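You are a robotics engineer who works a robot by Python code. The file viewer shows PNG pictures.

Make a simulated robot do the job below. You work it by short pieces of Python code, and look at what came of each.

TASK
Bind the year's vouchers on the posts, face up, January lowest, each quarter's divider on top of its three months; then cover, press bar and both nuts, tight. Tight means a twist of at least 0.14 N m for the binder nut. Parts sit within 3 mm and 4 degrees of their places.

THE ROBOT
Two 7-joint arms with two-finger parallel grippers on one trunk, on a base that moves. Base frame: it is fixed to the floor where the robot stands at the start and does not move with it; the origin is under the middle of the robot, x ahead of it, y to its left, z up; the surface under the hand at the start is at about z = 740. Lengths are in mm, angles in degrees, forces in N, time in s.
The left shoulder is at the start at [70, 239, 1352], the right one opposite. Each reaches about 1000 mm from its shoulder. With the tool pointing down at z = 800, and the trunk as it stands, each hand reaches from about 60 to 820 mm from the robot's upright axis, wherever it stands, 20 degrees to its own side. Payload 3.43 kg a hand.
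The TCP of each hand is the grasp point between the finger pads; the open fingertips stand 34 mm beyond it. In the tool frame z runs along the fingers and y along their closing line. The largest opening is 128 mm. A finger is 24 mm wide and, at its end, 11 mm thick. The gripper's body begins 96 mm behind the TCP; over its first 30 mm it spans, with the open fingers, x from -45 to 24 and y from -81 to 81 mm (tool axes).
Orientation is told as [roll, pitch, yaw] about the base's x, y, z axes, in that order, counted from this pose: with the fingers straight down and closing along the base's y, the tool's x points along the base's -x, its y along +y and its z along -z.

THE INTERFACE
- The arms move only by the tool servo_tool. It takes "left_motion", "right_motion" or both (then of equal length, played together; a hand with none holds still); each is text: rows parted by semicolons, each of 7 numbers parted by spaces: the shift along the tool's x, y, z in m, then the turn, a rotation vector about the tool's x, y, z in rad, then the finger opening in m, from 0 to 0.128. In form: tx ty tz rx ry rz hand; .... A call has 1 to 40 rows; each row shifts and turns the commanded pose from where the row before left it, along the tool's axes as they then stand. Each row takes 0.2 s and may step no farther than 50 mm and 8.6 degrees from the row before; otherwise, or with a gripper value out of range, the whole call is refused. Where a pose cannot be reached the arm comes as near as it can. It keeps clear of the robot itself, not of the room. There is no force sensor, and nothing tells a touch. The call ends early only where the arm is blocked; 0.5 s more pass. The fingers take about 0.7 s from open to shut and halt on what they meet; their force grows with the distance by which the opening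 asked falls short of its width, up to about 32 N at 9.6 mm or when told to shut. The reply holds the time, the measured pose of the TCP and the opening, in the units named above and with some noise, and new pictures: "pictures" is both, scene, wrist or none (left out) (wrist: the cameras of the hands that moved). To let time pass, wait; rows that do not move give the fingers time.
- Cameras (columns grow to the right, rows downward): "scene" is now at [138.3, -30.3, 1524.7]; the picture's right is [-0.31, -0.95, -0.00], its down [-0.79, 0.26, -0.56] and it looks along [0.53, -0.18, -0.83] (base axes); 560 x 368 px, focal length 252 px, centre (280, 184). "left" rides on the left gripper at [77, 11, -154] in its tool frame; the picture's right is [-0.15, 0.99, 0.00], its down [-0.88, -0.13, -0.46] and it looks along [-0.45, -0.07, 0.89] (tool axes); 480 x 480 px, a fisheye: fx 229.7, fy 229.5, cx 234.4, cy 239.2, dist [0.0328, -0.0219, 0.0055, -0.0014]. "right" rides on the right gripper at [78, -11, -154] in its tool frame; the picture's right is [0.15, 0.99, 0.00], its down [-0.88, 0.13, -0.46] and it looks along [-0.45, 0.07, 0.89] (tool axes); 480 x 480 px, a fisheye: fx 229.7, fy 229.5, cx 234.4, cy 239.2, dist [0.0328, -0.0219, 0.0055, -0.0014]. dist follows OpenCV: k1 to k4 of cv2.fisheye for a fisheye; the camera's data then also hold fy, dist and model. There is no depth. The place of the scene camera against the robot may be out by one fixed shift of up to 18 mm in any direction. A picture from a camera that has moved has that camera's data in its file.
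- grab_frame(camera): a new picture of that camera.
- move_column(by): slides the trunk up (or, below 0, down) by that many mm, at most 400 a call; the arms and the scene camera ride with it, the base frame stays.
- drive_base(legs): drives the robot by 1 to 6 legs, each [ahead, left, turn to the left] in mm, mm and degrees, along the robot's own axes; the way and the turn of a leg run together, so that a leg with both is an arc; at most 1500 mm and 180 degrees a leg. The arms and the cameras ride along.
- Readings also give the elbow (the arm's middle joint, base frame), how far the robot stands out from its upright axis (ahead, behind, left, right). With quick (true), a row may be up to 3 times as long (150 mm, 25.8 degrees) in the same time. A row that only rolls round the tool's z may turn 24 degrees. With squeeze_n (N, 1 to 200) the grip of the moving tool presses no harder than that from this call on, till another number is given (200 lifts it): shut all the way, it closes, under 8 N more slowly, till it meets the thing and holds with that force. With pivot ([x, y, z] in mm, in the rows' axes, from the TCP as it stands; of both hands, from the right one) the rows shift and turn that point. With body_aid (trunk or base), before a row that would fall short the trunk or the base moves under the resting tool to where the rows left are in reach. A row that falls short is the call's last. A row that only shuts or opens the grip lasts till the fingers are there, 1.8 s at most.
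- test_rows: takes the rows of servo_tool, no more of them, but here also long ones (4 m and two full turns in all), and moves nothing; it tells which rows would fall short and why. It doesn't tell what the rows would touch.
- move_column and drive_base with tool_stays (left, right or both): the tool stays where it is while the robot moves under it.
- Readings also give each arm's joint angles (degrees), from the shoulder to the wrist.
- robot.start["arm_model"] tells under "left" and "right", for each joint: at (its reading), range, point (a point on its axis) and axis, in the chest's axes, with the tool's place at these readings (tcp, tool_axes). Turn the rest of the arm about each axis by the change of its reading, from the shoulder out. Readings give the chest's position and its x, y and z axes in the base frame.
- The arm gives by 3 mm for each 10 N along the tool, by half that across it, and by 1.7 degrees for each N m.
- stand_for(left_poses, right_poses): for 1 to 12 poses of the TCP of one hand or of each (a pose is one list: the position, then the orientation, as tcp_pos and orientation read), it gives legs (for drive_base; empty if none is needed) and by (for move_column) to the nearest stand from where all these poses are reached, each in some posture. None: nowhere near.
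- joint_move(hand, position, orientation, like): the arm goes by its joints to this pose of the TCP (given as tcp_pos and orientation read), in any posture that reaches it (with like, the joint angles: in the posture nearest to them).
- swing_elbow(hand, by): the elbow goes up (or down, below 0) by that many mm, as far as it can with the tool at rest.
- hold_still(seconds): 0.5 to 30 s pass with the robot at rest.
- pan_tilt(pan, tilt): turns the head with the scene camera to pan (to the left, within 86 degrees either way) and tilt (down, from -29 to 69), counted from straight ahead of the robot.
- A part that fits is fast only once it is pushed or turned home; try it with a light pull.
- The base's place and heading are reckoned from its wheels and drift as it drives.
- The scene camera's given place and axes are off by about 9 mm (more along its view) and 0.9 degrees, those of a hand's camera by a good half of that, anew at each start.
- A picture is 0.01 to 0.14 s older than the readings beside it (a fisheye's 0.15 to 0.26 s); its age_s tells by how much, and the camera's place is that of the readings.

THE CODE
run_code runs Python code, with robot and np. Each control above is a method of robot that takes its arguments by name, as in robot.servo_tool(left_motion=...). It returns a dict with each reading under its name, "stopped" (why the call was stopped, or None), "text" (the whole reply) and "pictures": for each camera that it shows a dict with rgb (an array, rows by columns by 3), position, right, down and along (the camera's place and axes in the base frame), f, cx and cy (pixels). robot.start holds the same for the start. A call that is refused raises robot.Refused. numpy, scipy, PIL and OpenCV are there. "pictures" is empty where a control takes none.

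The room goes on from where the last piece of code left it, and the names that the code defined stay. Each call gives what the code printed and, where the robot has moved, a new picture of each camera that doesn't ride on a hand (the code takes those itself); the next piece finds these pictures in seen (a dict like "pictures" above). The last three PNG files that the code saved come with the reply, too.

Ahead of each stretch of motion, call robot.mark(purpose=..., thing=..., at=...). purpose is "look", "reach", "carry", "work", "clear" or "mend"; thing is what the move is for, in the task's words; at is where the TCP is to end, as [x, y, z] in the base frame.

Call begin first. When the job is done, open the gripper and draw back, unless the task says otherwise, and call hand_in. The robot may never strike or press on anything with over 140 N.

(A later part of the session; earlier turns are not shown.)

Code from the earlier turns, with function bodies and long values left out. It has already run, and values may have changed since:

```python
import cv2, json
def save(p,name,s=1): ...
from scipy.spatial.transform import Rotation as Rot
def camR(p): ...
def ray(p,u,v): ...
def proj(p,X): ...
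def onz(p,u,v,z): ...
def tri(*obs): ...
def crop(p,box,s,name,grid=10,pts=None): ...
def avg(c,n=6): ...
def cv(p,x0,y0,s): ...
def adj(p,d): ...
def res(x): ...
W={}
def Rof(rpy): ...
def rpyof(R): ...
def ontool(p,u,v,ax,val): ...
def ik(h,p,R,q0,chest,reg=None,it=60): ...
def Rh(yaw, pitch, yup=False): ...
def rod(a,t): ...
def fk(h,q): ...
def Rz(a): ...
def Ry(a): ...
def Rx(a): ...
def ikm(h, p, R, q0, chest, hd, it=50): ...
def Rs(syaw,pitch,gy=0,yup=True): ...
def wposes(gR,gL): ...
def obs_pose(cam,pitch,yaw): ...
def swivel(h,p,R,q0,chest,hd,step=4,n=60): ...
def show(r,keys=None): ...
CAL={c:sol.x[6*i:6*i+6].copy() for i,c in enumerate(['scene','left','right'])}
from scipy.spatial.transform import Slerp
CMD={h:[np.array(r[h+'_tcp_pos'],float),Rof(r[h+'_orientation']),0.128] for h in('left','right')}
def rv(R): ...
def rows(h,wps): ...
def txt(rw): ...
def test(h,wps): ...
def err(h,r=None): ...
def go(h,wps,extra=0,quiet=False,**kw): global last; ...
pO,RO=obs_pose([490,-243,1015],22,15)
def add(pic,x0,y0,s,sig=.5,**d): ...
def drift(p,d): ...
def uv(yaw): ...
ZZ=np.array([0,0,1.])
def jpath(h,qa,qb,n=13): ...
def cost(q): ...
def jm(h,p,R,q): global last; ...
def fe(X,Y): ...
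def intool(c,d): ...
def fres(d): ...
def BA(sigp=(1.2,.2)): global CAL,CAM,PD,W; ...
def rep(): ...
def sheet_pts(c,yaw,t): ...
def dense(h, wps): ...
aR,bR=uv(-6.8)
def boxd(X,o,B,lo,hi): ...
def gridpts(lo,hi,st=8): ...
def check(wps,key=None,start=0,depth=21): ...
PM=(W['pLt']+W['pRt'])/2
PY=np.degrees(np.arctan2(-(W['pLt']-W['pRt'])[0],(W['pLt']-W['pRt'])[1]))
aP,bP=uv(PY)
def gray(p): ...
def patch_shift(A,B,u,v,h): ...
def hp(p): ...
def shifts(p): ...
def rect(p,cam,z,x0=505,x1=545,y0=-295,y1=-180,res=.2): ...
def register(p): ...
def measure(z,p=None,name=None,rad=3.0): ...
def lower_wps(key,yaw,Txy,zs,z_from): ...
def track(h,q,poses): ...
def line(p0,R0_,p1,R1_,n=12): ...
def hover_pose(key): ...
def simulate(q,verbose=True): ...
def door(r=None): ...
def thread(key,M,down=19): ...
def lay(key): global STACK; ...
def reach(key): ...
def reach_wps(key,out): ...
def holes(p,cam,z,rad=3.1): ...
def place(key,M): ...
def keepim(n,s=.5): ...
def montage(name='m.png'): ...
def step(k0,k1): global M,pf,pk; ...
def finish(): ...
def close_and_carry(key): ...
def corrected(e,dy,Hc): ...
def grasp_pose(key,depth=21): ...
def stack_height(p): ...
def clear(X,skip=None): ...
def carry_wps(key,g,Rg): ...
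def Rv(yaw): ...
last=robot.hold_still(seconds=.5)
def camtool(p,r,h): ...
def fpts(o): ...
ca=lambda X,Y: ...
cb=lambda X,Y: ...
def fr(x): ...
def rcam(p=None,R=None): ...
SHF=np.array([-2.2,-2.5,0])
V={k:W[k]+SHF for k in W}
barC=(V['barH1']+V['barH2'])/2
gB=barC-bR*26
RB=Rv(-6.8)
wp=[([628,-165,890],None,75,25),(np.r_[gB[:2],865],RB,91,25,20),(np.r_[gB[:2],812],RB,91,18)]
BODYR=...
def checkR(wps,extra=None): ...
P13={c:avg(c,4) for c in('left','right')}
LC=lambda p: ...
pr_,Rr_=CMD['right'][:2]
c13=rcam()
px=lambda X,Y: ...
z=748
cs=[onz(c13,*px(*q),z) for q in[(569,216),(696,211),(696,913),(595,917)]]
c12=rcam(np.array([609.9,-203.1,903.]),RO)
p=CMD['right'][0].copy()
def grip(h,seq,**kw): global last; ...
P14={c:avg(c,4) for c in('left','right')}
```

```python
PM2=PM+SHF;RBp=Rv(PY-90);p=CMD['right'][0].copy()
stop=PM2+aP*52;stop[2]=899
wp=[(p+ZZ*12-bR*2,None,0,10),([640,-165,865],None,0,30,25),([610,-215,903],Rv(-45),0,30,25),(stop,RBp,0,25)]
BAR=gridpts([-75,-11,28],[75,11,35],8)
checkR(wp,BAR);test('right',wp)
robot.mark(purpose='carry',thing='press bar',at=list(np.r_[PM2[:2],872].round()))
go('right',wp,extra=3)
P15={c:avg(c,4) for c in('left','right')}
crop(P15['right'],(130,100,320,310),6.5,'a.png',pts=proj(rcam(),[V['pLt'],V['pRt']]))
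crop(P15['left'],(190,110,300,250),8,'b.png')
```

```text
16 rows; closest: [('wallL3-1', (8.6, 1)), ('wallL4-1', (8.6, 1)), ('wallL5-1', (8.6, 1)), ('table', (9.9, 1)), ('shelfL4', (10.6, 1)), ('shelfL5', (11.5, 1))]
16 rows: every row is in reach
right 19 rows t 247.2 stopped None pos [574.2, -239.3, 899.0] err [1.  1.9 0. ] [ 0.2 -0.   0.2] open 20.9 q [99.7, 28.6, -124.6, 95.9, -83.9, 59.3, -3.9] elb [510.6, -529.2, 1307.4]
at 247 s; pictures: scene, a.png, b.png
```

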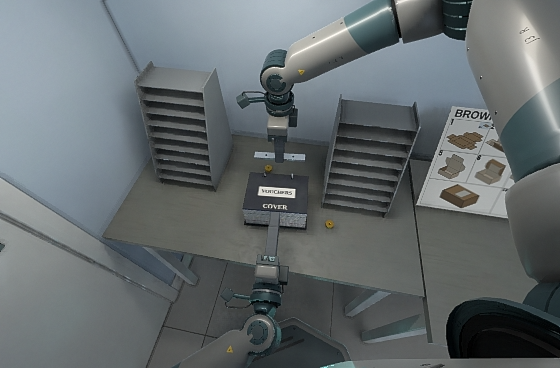

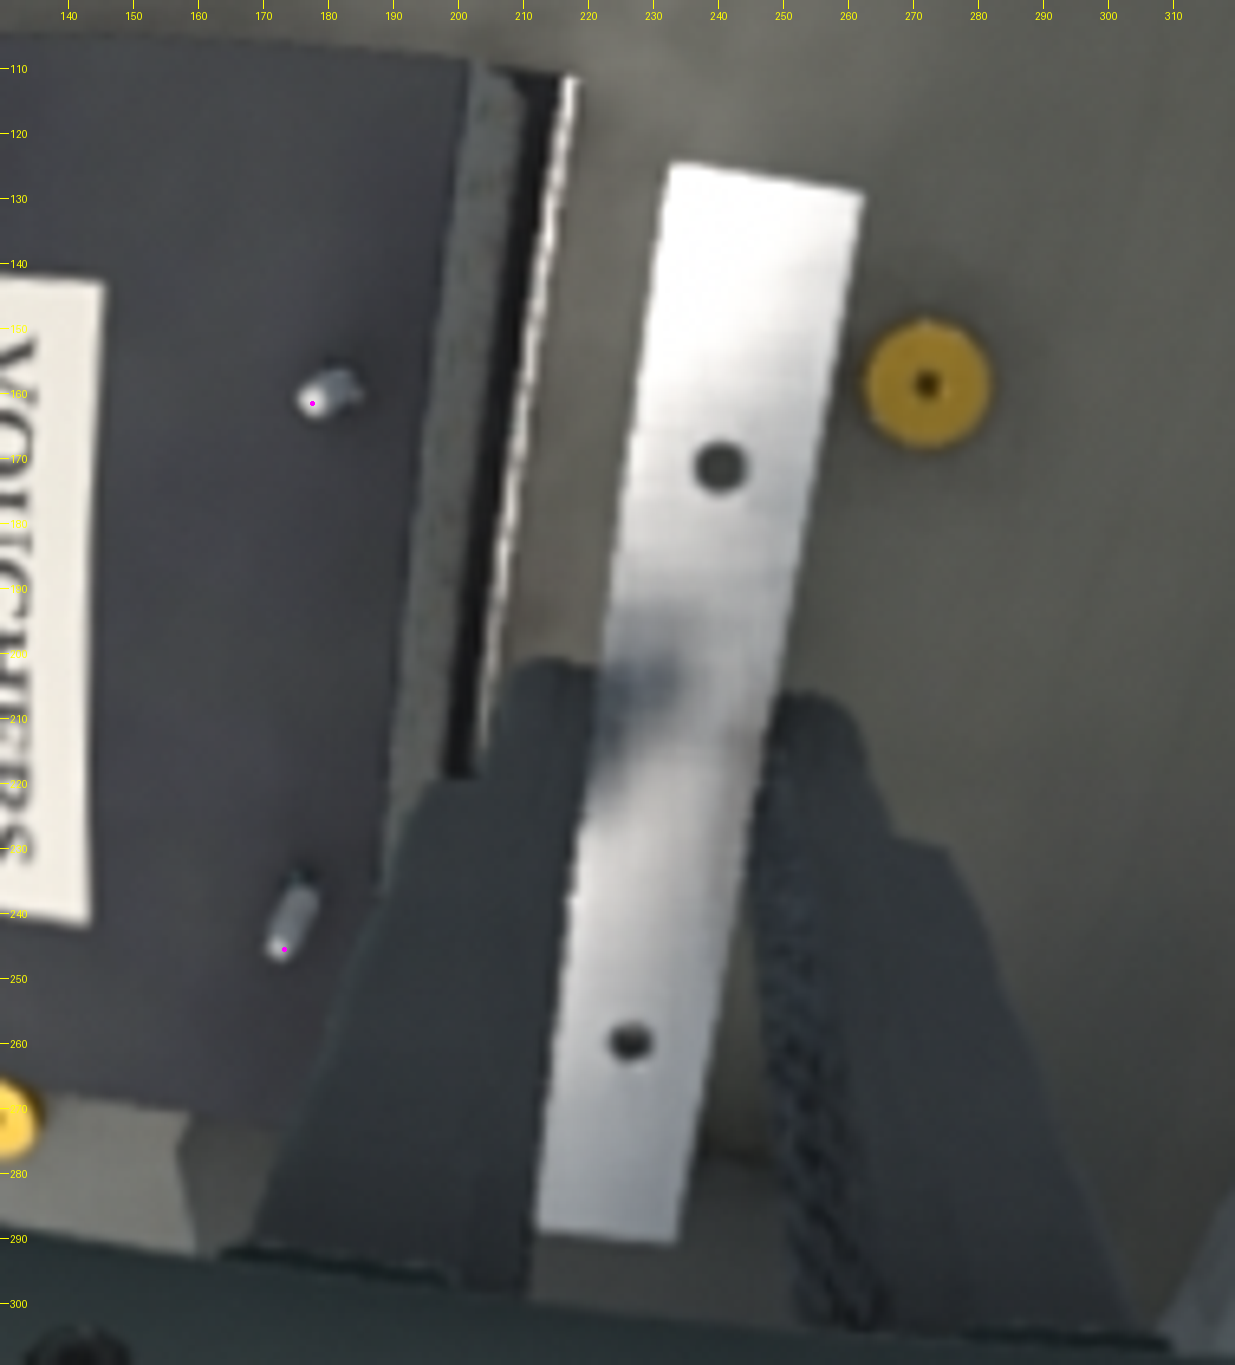

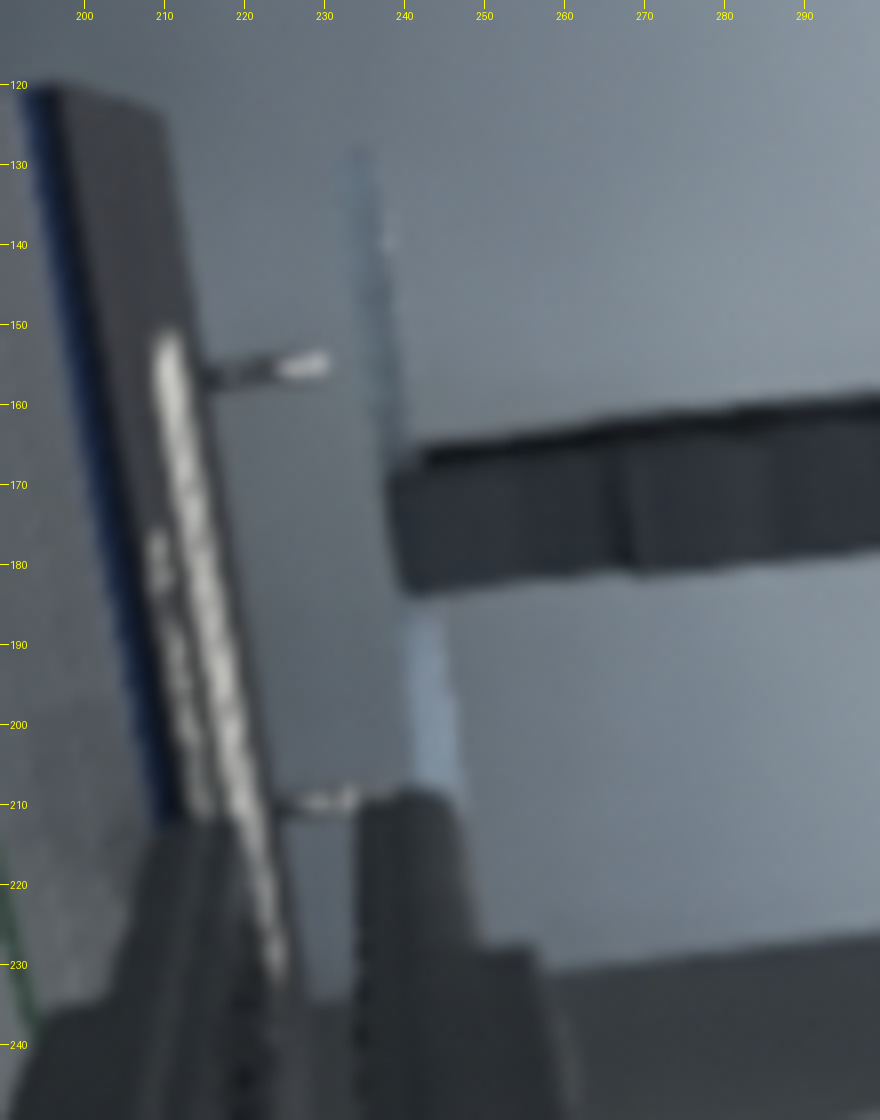

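```python
c15=rcam();px=lambda X,Y:(X/6.5+129.5,Y/6.5+99.5)
def pair(c,a,b,z):
    A,B=onz(c,*a,z),onz(c,*b,z);o=c['position'];k=80/np.linalg.norm(A-B);return np.array([A,B]),np.array([o+(A-o)*k,o+(B-o)*k])
H0,H1=pair(c15,px(720,467),px(630,1042),870.2);T0,T1=pair(c15,px(313,401),px(278,947),856.5)
print(H0,H1,T0,T1,sep='\n')
ang=lambda P_:np.degrees(np.arctan2(-(P_[0]-P_[1])[0],(P_[0]-P_[1])[1]))
print((T0-H0).mean(0),(T1-H1).mean(0),ang(T0),ang(H0))
Hm,Tm=(H0+H1)/2,(T0+T1)/2
e=(Tm-Hm).mean(0);e[2]=0;dy=ang(Tm)-ang(Hm);p,R,_=CMD['right'];B=Rz(dy);c=Hm.mean(0)
q=B@(p-c)+c+e;Q=B@R;print(q,dy)
go('right',[(q+aP*5,Q,0,16),(q,Q,0,5)],extra=3)
P16={c:avg(c,4) for c in('left','right')}
crop(P16['right'],(200,150,270,280),9,'a.png',pts=proj(rcam(),Tm))
crop(P16['left'],(190,110,300,250),8,'b.png')
```

```text
[[ 574.1 -200.7  870.2]
 [ 572.2 -281.3  870.2]]
[[ 574.1 -200.5  871.5]
 [ 572.1 -280.5  871.5]]
[[ 522.2 -199.7  856.5]
 [ 519.2 -279.8  856.5]]
[[ 522.3 -199.6  857. ]
 [ 519.3 -279.5  857. ]]
[-52.5   1.2 -13.7] [-52.3   0.9 -14.4] -2.1181870322602845 -1.381262814822386
[ 520.8 -240.1  899. ] -0.7369242174380388
right 7 rows t 249.0 stopped None pos [521.2, -238.6, 897.9] err [ 0.4  1.5 -1.1] [ 0.2 -0.  -0. ] open 21.0 q [100.7, 28.5, -125.2, 105.4, -88.5, 58.4, 7.6] elb [509.8, -530.0, 1310.0]
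at 249 s; pictures: scene, a.png, b.png
```

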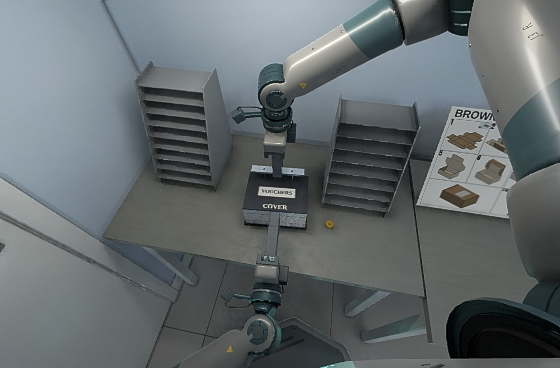

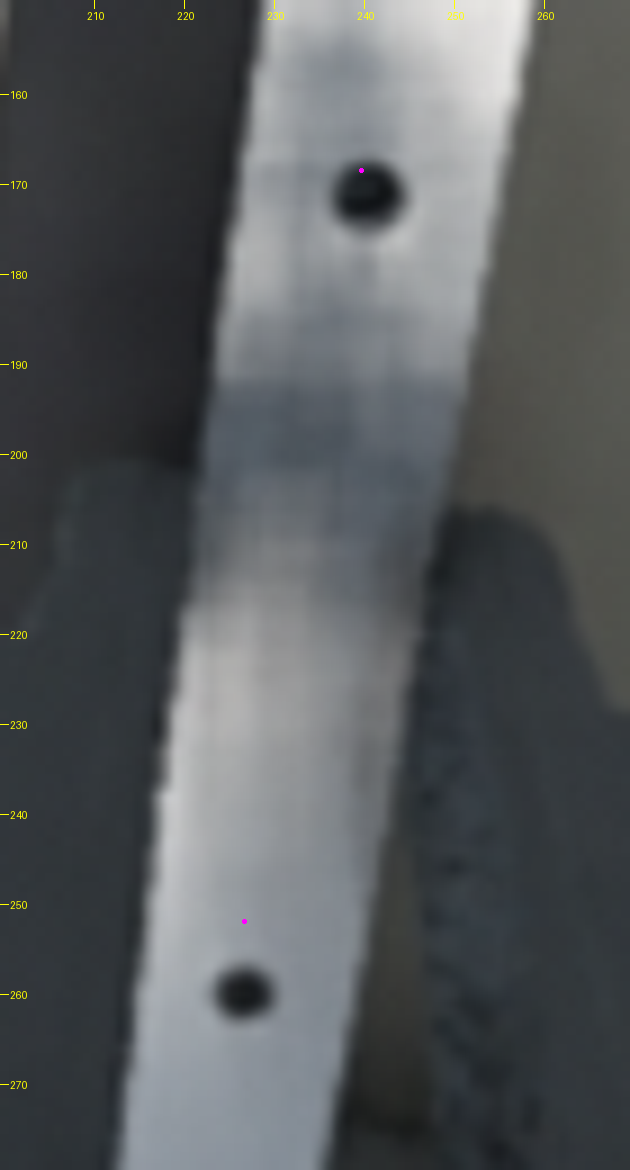

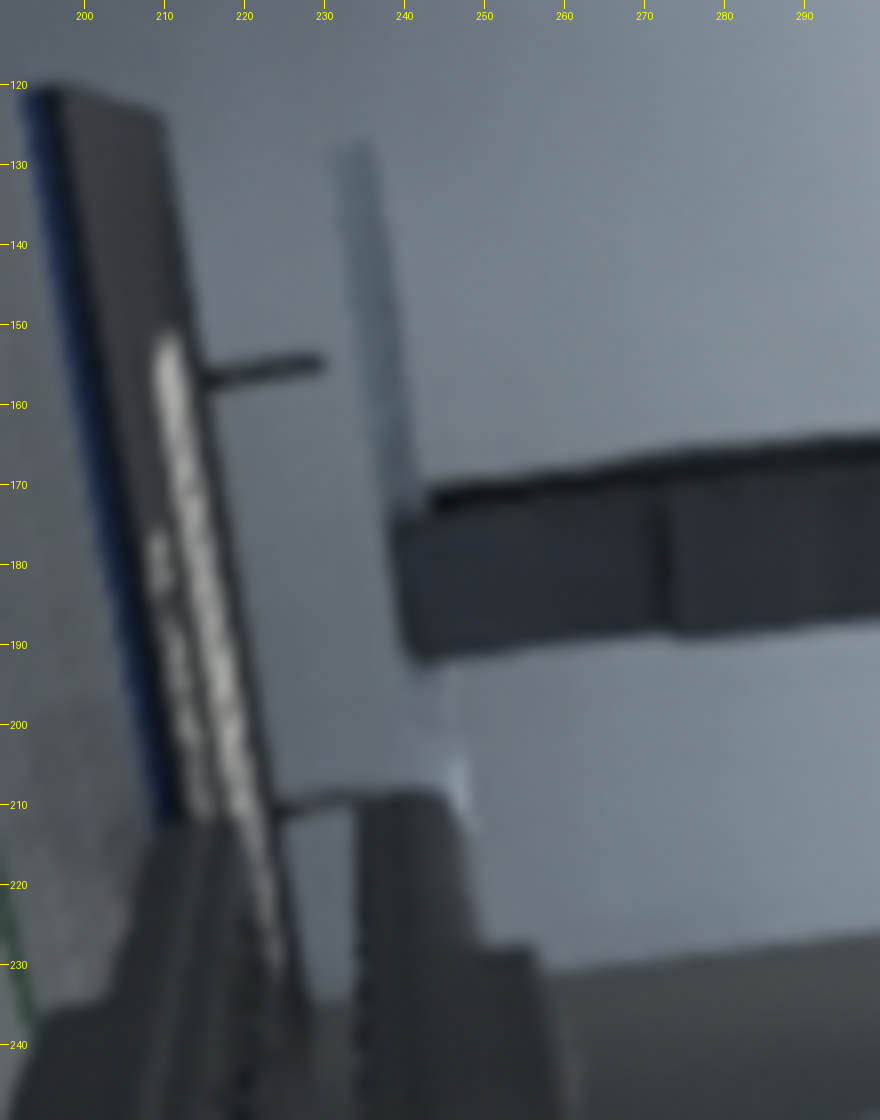

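```python
LB=[onz(c15,*px(105,283),835.),onz(c15,*px(92,928),835.)];print(LB)
c16=rcam();pp=proj(c16,LB);print(pp)
def corner(p,uv_):
    g_=cv2.GaussianBlur(gray(p),(0,0),.7);c=np.array([[uv_]],np.float32);cv2.cornerSubPix(g_,c,(5,5),(-1,-1),(3,50,.001));return c[0,0]
for k,X in enumerate(LB):
    u15=corner(P15['right'],proj(c15,X));u16=corner(P16['right'],pp[k]);print(u15,u16,'world shift',np.round(onz(c16,*u16,835)-onz(c15,*u15,835),2))
crop(P16['right'],(150,100,300,280),6,'a.png',pts=pp)
L16=LC(P16['left']);a2,b2=uv(ang(Tm))
print('tipL',proj(L16,Tm[0]),'bar end',proj(L16,Tm.mean(0)+b2*75-a2*11+ZZ*10),proj(L16,Tm.mean(0)+b2*75+a2*11+ZZ*10),'finger',proj(L16,CMD['right'][0]+b2*12-a2*21.5-ZZ*25),proj(L16,CMD['right'][0]-b2*12-a2*21.5-ZZ*25))
```

```text
[array([ 485.4, -187.3,  835. ]), array([ 481.5, -292.6,  835. ])]
[[199.8 147.7]
 [190.9 248.8]]
[145.3 143.2] [199.5 149.4] world shift [ 0.2 -1.4  0. ]
[143.  241.6] [190.9 248.8] world shift [ 0.7 -0.7  0. ]
tipL [228.4 154.9] bar end [232.1 128.8] [232.1 129. ] finger [244.3 176.1] [246.5 193.5]
at 249 s; pictures: a.png
```

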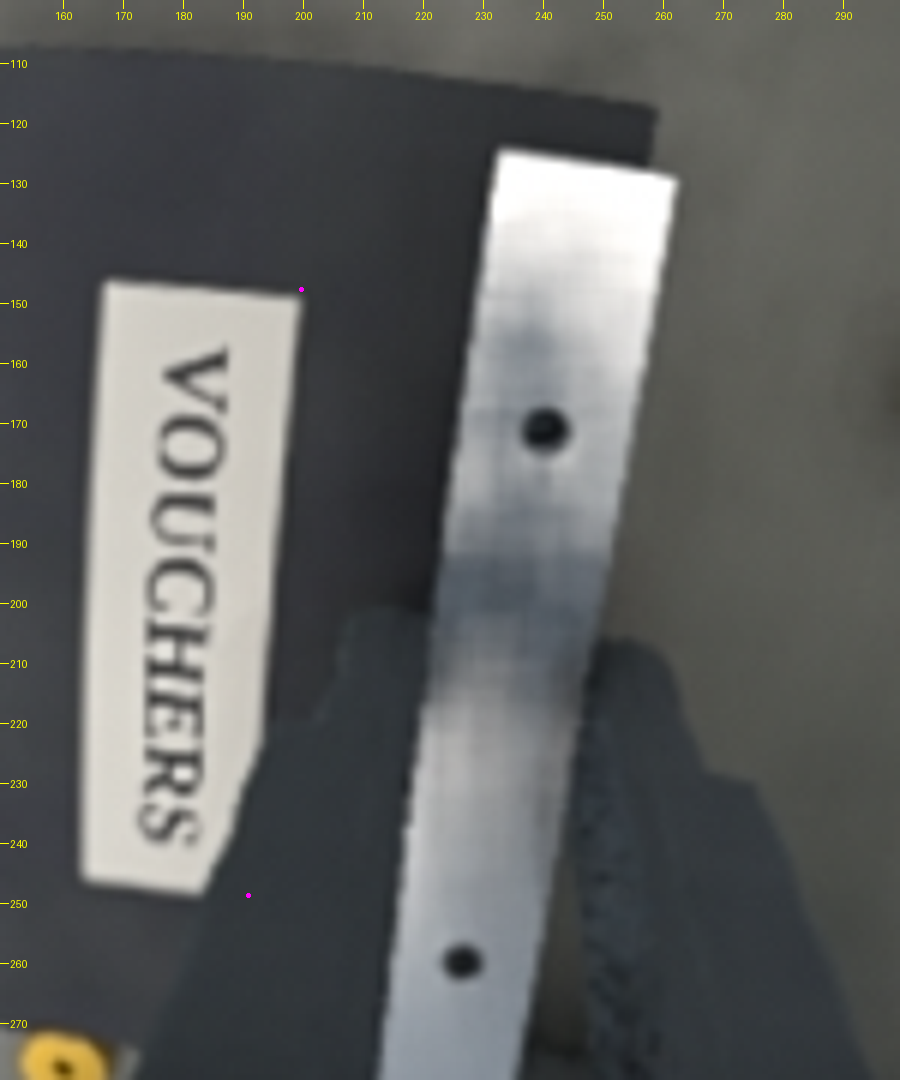

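```python
q=CMD['right'][0]+[.2,-1.5,0]
go('right',[(q-ZZ*2,None,0,3),(q-ZZ*17,None,0,4)],extra=1)
P17={c:avg(c,4) for c in('left','right')}
crop(P17['right'],(190,115,280,300),6,'a.png')
crop(P17['left'],(190,110,300,250),7,'b.png')
```

```text
right 6 rows t 250.3 stopped None pos [520.9, -239.4, 882.0] err [-0.1  2.2  0. ] [0.2 0.1 0.1] open 21.0 q [99.1, 28.4, -125.7, 104.7, -90.1, 57.5, 7.8] elb [512.8, -529.6, 1300.2]
at 250 s; pictures: scene, a.png, b.png
```

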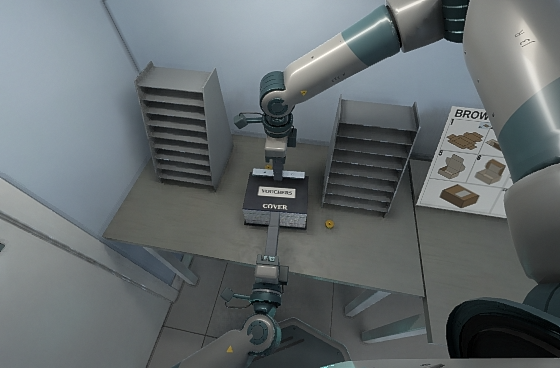

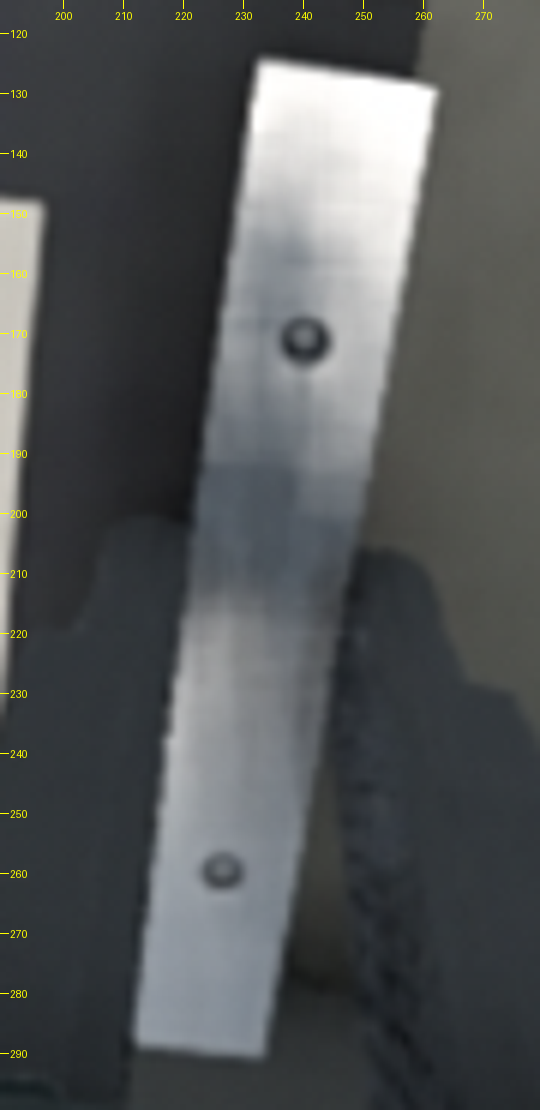

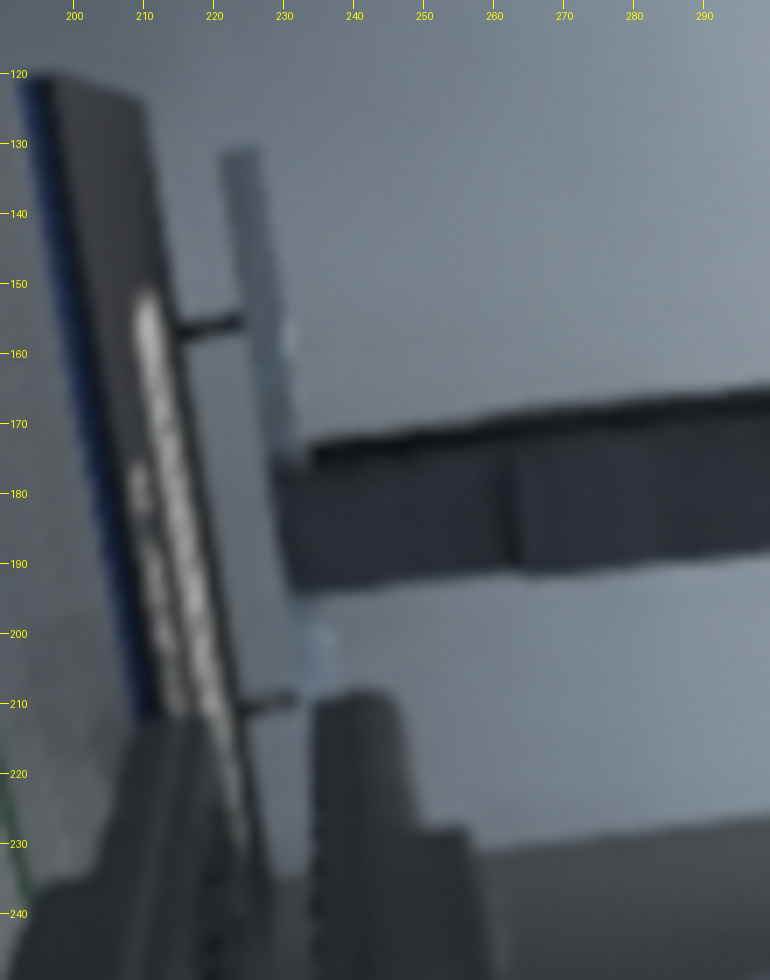

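```python
Htool=(Hm-stop)@RBp;print('holes in tool',Htool)
p,R,_=CMD['right'];PC=p+Htool@R.T;print('posts in command space',PC)
go('right',[(p-ZZ*9,None,0,5),(p-ZZ*12,None,0,3)],extra=1)
P18=avg('left',3);crop(P18,(190,110,300,250),7,'b.png')
robot.mark(purpose='clear',thing='press bar',at=list((p+ZZ*22).round()))
grip('right',[32,42])
nA=np.array([619.5,-198.5,753.7]);YN=70
wp=[(p+ZZ*22,None,44,18,10),([570,-222,905],Rv(-30),46,30,30),([612,-202,880],Rv(35),46,30,20),(np.r_[nA[:2],812],Rv(YN),46,28)]
checkR(wp);test('right',wp)
robot.mark(purpose='reach',thing='binder nut',at=list(np.r_[nA[:2],777.5].round()))
go('right',wp,extra=3)
P19={c:avg(c,4) for c in('left','right')}
crop(P19['right'],(180,150,300,270),9,'a.png',pts=proj(rcam(),[nA]))
crop(P19['left'],(190,110,300,250),7,'c.png')
```

```text
holes in tool [[ 40.6  -0.1  28.2]
 [-39.6  -0.   28.2]]
posts in command space [[ 522.4 -201.   853.8]
 [ 519.4 -281.3  853.8]]
right 4 rows t 251.1 stopped None pos [520.1, -240.5, 871.0] err [-0.9  1.1  1. ] [0.2 0.1 0.1] open 21.0 q [97.9, 28.0, -125.9, 103.9, -91.0, 57.0, 8.0] elb [512.6, -521.5, 1291.0]
right opening 42.2 err [-0.5  1.3  0.4] [0.2 0.2 0.1] stopped None
24 rows; closest: [('stack', (17.4, 1)), ('pRt', (23.0, 6)), ('pLt', (26.2, 5)), ('table', (37.0, 24)), ('wallL5-1', (77.6, 20)), ('wallL6-1', (77.6, 20))]
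24 rows: right hand would fall short: row 24 (row 24: joint 7 at its end (1 is at the shoulder); short by 4.0 mm and 2.0 degrees; another posture of the arm reaches the last pose; with body_aid the robot looks for a place from which the rows are in reach)
right 27 rows t 257.4 stopped None pos [620.0, -196.3, 815.2] err [0.5 2.2 3.2] [-0.   0.2 -2. ] open 45.1 q [85.2, 22.1, -115.8, 75.6, -87.3, 62.1, -172.4] elb [510.1, -480.5, 1211.8]
at 257 s; pictures: scene, b.png, a.png, c.png
```

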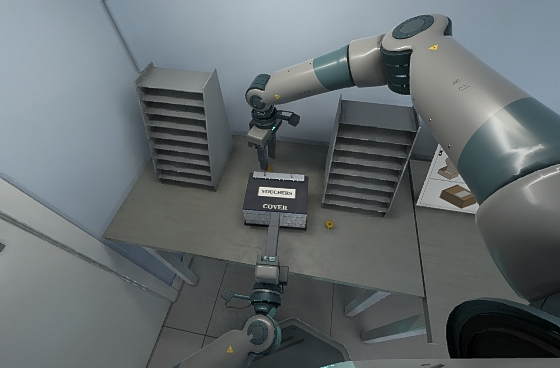

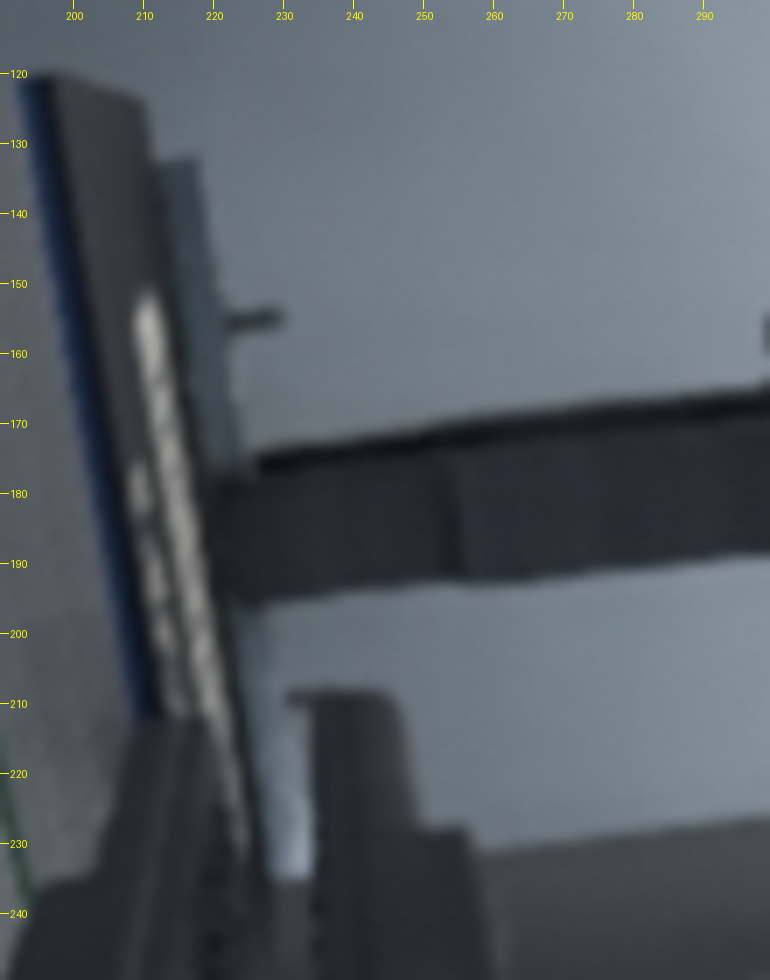

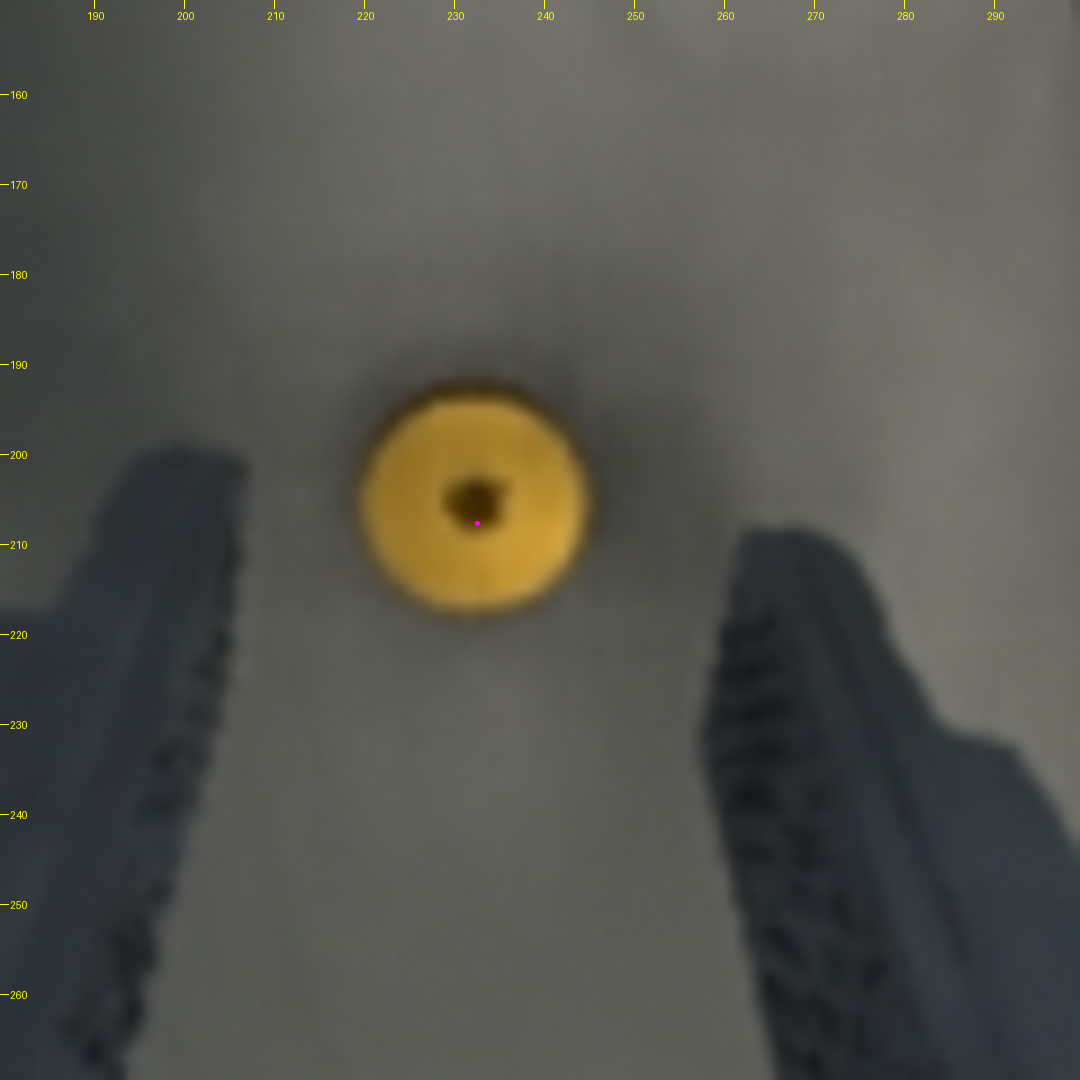

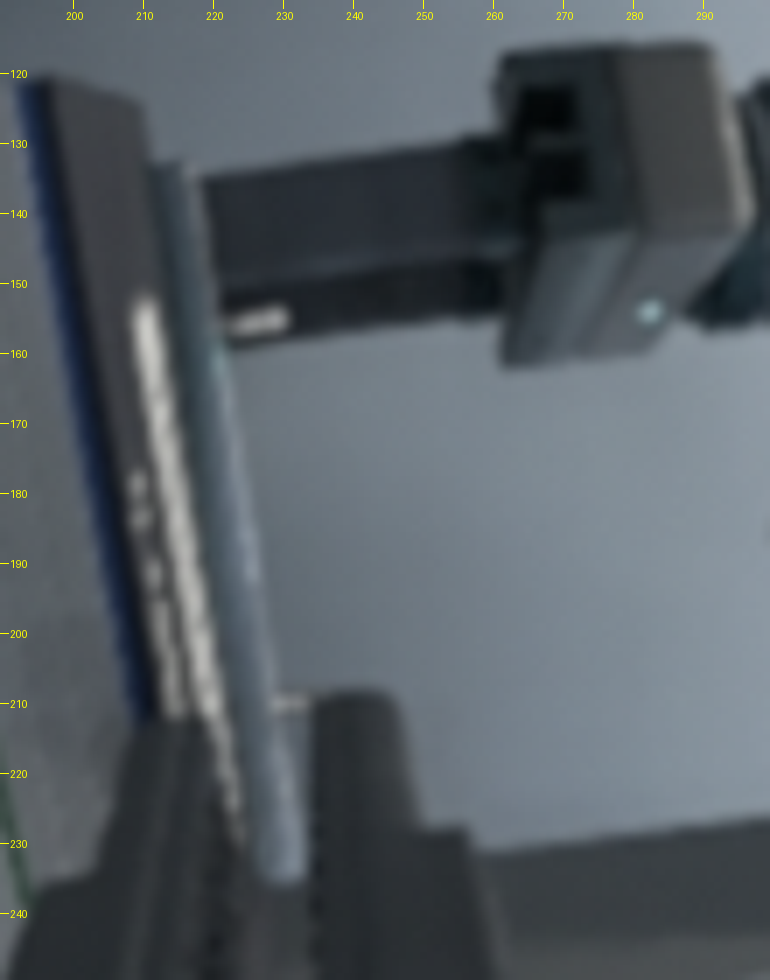

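```python
print(last['text'][:1200])
YN=60
go('right',[(np.r_[nA[:2],795],Rv(YN),46,12)],extra=3)
P20=avg('right',4)
crop(P20,(180,160,300,280),8,'a.png',pts=proj(rcam(),[nA]))
```

```text
time: 257.4
left_tcp_pos: [355.9, -239.3, 850.1]
left_orientation: [90.0, -0.1, -91.9]
left_opening: 10.8
left_joint angles: [7.8, 17.0, -78.0, 111.9, -74.4, -56.2, -7.9]
left_elbow: [-67.4, 51.8, 845.4]
right_tcp_pos: [620.0, -196.3, 815.2]
right_orientation: [0.2, 0.1, 68.0]
right_opening: 45.1
right_joint angles: [85.2, 22.1, -115.8, 75.6, -87.3, 62.1, -172.4]
right_elbow: [510.1, -480.5, 1211.8]
right hand out of reach, approached as far as the arm can: row 24 (row 24: joint 7 at its end (1 is at the shoulder); short by 5.0 mm and 2.0 degrees)
right joints allow a turn about the tool's z of: [350.0, 0.0]
trunk travel left (down, up): [-738.0, 202.0]
robot x, y, heading: [-69.1, -308.9, 21.7]
stands out: [745.0, 299.0, 400.0, 461.0]
chest position: [-64.7, -308.8, 1258.3]
chest axes: [[0.9283, 0.3718, -0.0034], [-0.3718, 0.9283, 0.0006], [0.0034, 0.0007, 1.0]]
head pan, tilt: [-18.3, 55.8]
right 6 rows t 258.7 stopped None pos [620.4, -196.4, 799.8] err [0.9 2.1 4.8] [ 0.1 -0.1 -1.9] open 45.1 q [83.7, 21.4, -116.1, 74.0, -88.0, 61.0, -162.7] elb [507.9, -475.0, 1198.3]
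at 259 s; pictures: scene, a.png
```

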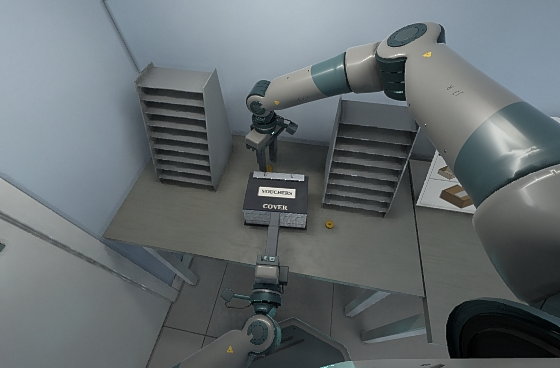

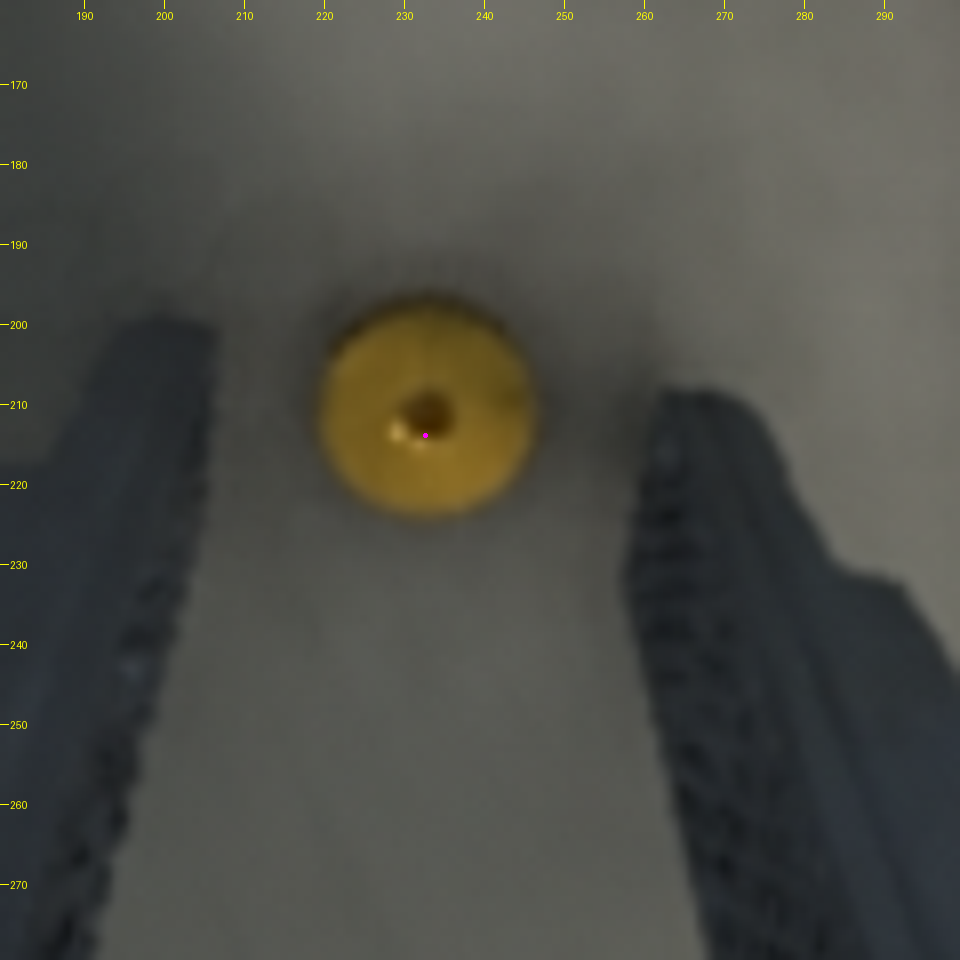

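```python
CMD['right'][0]=CMD['right'][0]+[.7,.55,4.3];CMD['right'][1]=Rv(58.05);YN=58.05
c20=rcam();n1=onz(c20,232.7,211.1,753.5);print(n1,onz(rcam(CMD['right'][0]+[0,0,17],Rv(68.05)),231.9,205.1,753.5))
print('tri',tri((c20,232.7,211.1),(c13,121/5+129.5,400/5+89.5),(c15,927/6.5+129.5,384/6.5+99.5)))
g=np.r_[n1[:2],777.5]
robot.mark(purpose='reach',thing='binder nut',at=list(g.round()))
go('right',[(g+ZZ*5,None,46,12),(g,None,46,5)],quiet=True)
grip('right',[32,0,0])
P21=avg('right',4)
crop(P21,(180,160,300,280),8,'a.png',pts=proj(rcam(),[CMD['right'][0]-ZZ*24]))
```

```text
[ 619.7 -198.9  753.5] [ 620.6 -199.1  753.5]
tri (array([ 619.7, -198.6,  752.2]), array([0.3, 0.3, 0.6]))
right opening 23.7 err [-0.5  0.4 -0.6] [0.1 0.1 0. ] stopped None
at 261 s; pictures: scene, a.png
```

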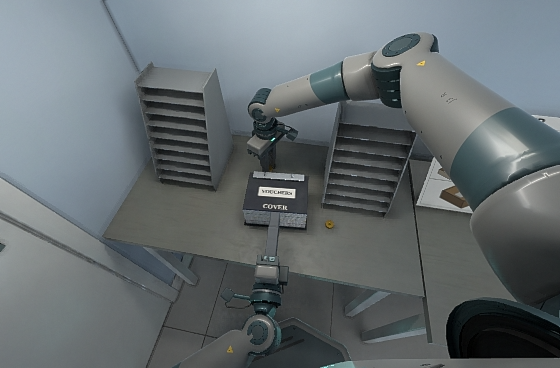

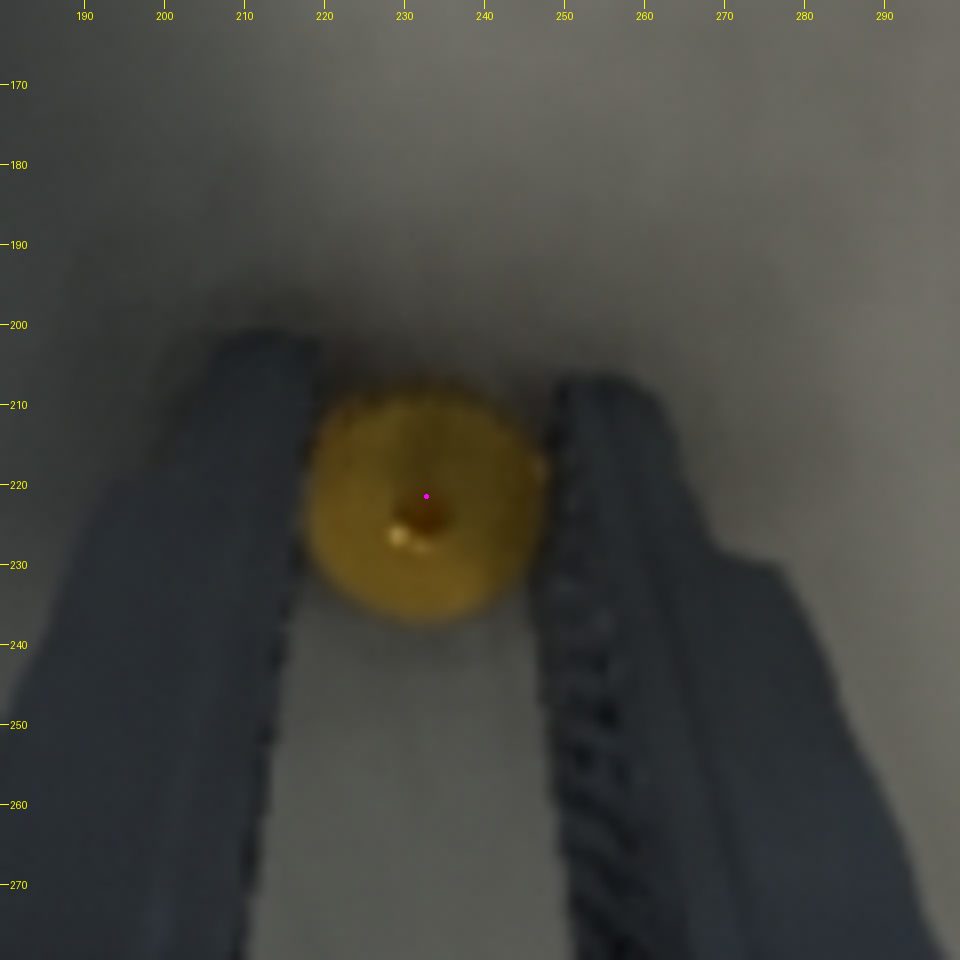

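```python
def go2(wl,wr,extra=0,**kw):
    global last
    rl,el=rows('left',wl);rr,er=rows('right',wr);n=max(len(rl),len(rr))+extra
    rl+=[[0]*6+[el[2]]]*(n-len(rl));rr+=[[0]*6+[er[2]]]*(n-len(rr))
    r=robot.servo_tool(left_motion=txt(rl),right_motion=txt(rr),**kw);last=r;CMD['left']=el;CMD['right']=er
    print(n,'rows; stopped',r['stopped'],'L',*err('left'),'R',*err('right'),r['right_opening'],r['right_joint angles'])
    if r['stopped'] or 'short' in r['text']:raise RuntimeError(r['text'])
pl0=CMD['left'][0].copy();hold=np.array([398,-281,849.5])
wl=[(pl0+[3,-8,7],None,None,8),(hold+ZZ*8,None,None,14),(hold+ZZ*3,None,None,4),(hold,None,None,2)]
p,R,_=CMD['right'];xT=R[:,0];stopN=np.r_[PC[0,:2],900]-xT*26
wr=[(p+ZZ*15,None,0,12),([605,-194,895],None,0,35,30),(stopN,None,0,25)]
checkR(wr,gridpts([-12,-12,24],[12,12,37],6));test('right',wr);test('left',wl)
robot.mark(purpose='carry',thing='binder nut',at=list(np.r_[PC[0,:2],882].round()))
go2(wl,wr,extra=3)
P22={c:avg(c,4) for c in('left','right')}
crop(P22['right'],(180,150,300,260),9,'a.png',pts=proj(rcam(),[np.r_[PC[0,:2],857],CMD['right'][0]-ZZ*24]))
crop(P22['left'],(180,80,300,250),7,'b.png')
```

```text
8 rows; closest: [('table', (10.1, 1)), ('pLt', (11.0, 8)), ('stack', (25.8, 7)), ('pRt', (77.6, 1)), ('wallL5-1', (80.5, 4)), ('wallL6-1', (80.9, 4))]
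8 rows: every row is in reach
8 rows: every row is in reach
11 rows; stopped None L [-1.1 -1.1  0.9] [-0.1 -0.3 -0.1] R [-1.   0.2 -1.4] [ 0.2 -0.  -0.1] 23.7 [93.7, 23.7, -114.6, 95.6, -88.9, 66.6, -145.1]
at 263 s; pictures: scene, a.png, b.png
```

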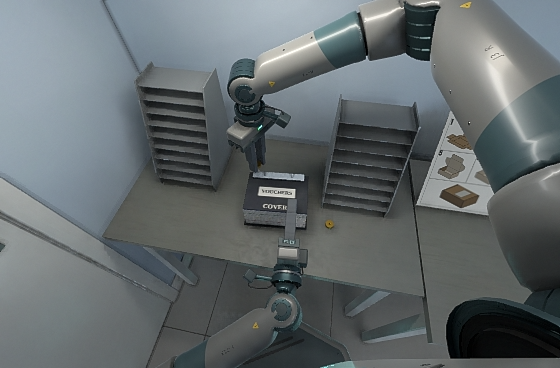

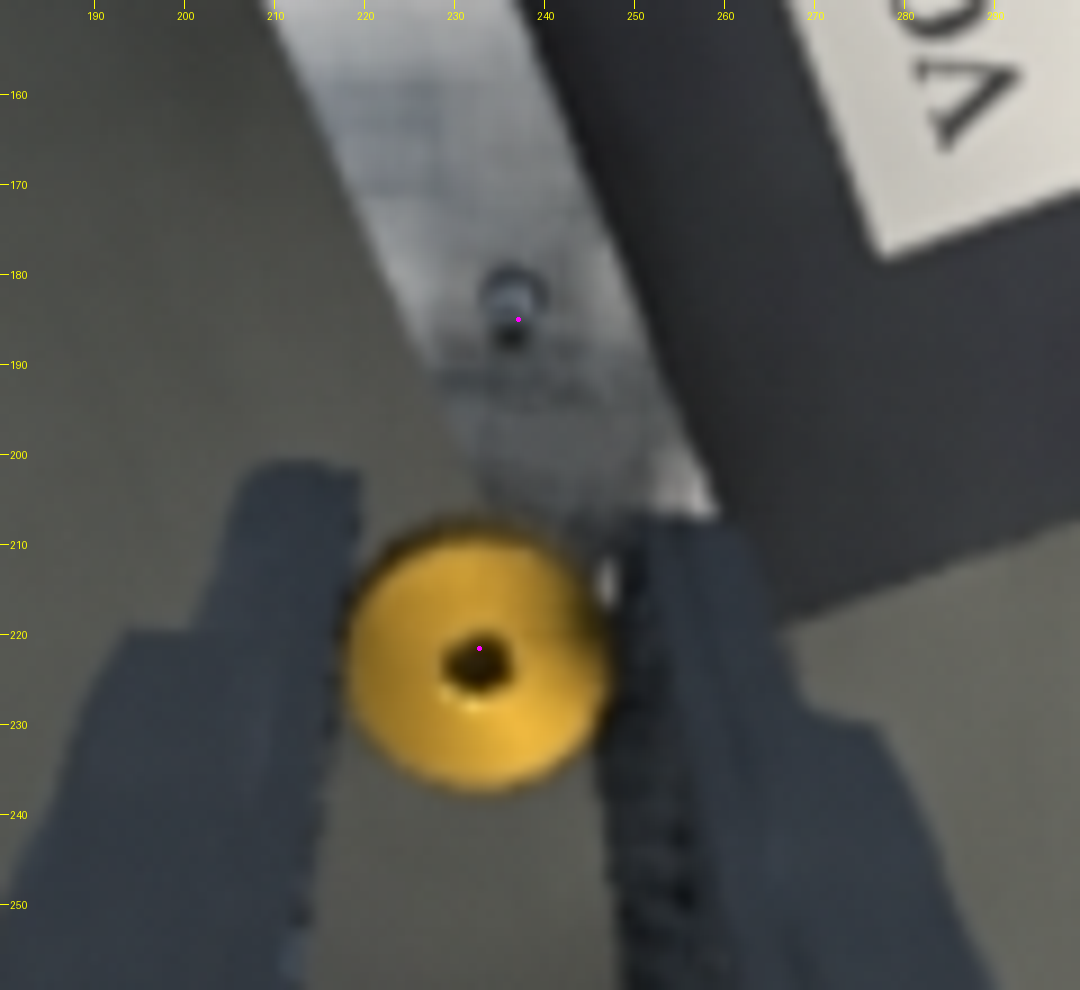

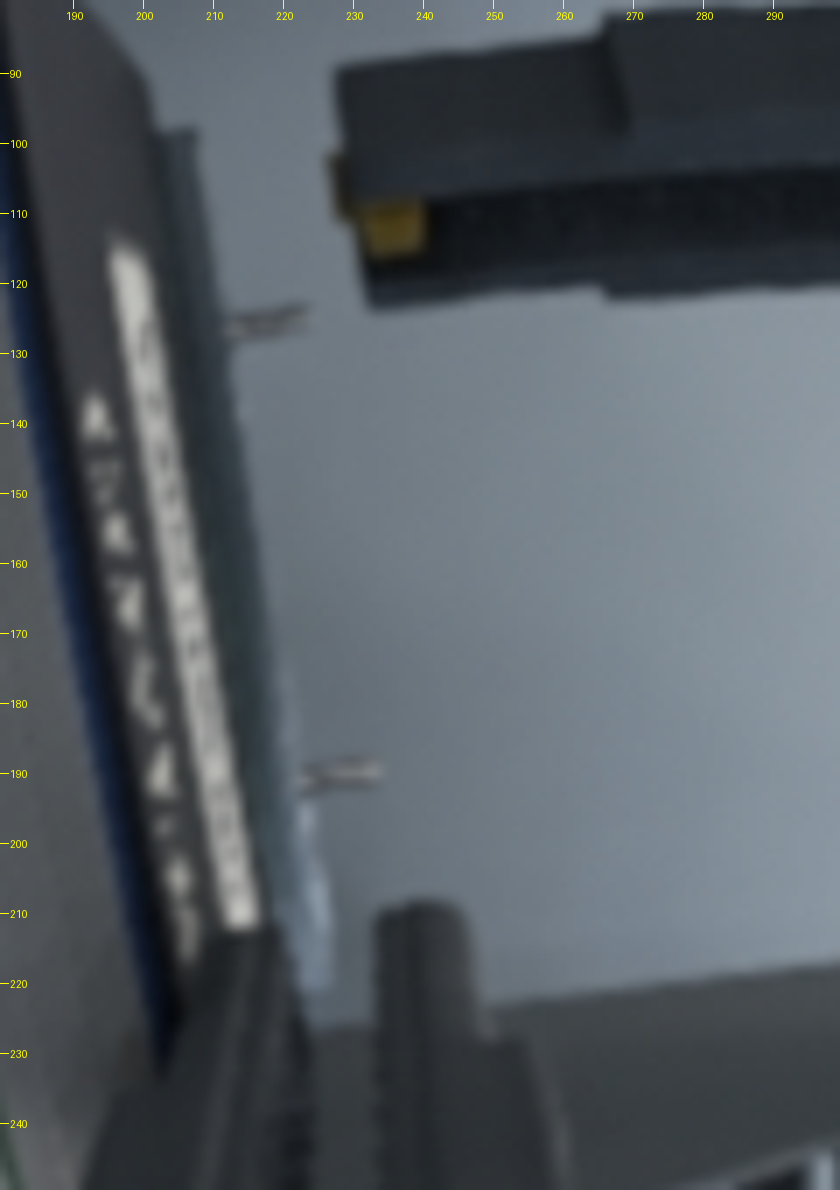

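```python
c22=rcam();zT=CMD['right'][0][2]
tip=onz(c22,236.3,186.9,zT-43.5);hb=onz(c22,236.5,182.5,zT-43.5-13.5);nh=onz(c22,232.6,223.3,zT-24.0)
print(tip,hb,nh,'nut in tool',(nh-CMD['right'][0])@CMD['right'][1],PC[0])
e=(tip+hb)/2-nh;e[2]=0;q=CMD['right'][0]+e;print(q)
go2([(CMD['left'][0]-ZZ*2.5,None,None,1)],[(q-e/np.linalg.norm(e)*4,None,0,12),(q,None,0,4)],extra=3)
P23={c:avg(c,4) for c in('left','right')}
crop(P23['right'],(180,150,320,260),8,'a.png',pts=proj(rcam(),[onz(c22,*corner(P22['right'],(277.5,177.5)),835)]))
print('label',onz(c22,*corner(P22['right'],(277.5,177.5)),835),onz(rcam(),*corner(P23['right'],proj(rcam(),onz(c22,277.5,177.5,835))),835))
crop(P23['left'],(195,95,265,155),14,'b.png')
```

```text
[ 523.7 -199.7  856.5] [ 523.  -200.2  843. ] [ 536.9 -177.6  876. ] nut in tool [-1.6  0.1 24. ] [ 522.4 -201.   853.8]
[ 522.6 -201.3  900. ]
6 rows; stopped None L [-1.2 -1.1  2.3] [-0.2 -0.5 -0.1] R [-1.8  0.2  0.8] [ 0.2 -0.  -0.1] 23.7 [94.3, 26.5, -115.3, 100.8, -90.7, 66.2, -142.5]
label [ 486.1 -187.4  835. ] [ 487.3 -188.   835. ]
at 265 s; pictures: scene, a.png, b.png
```

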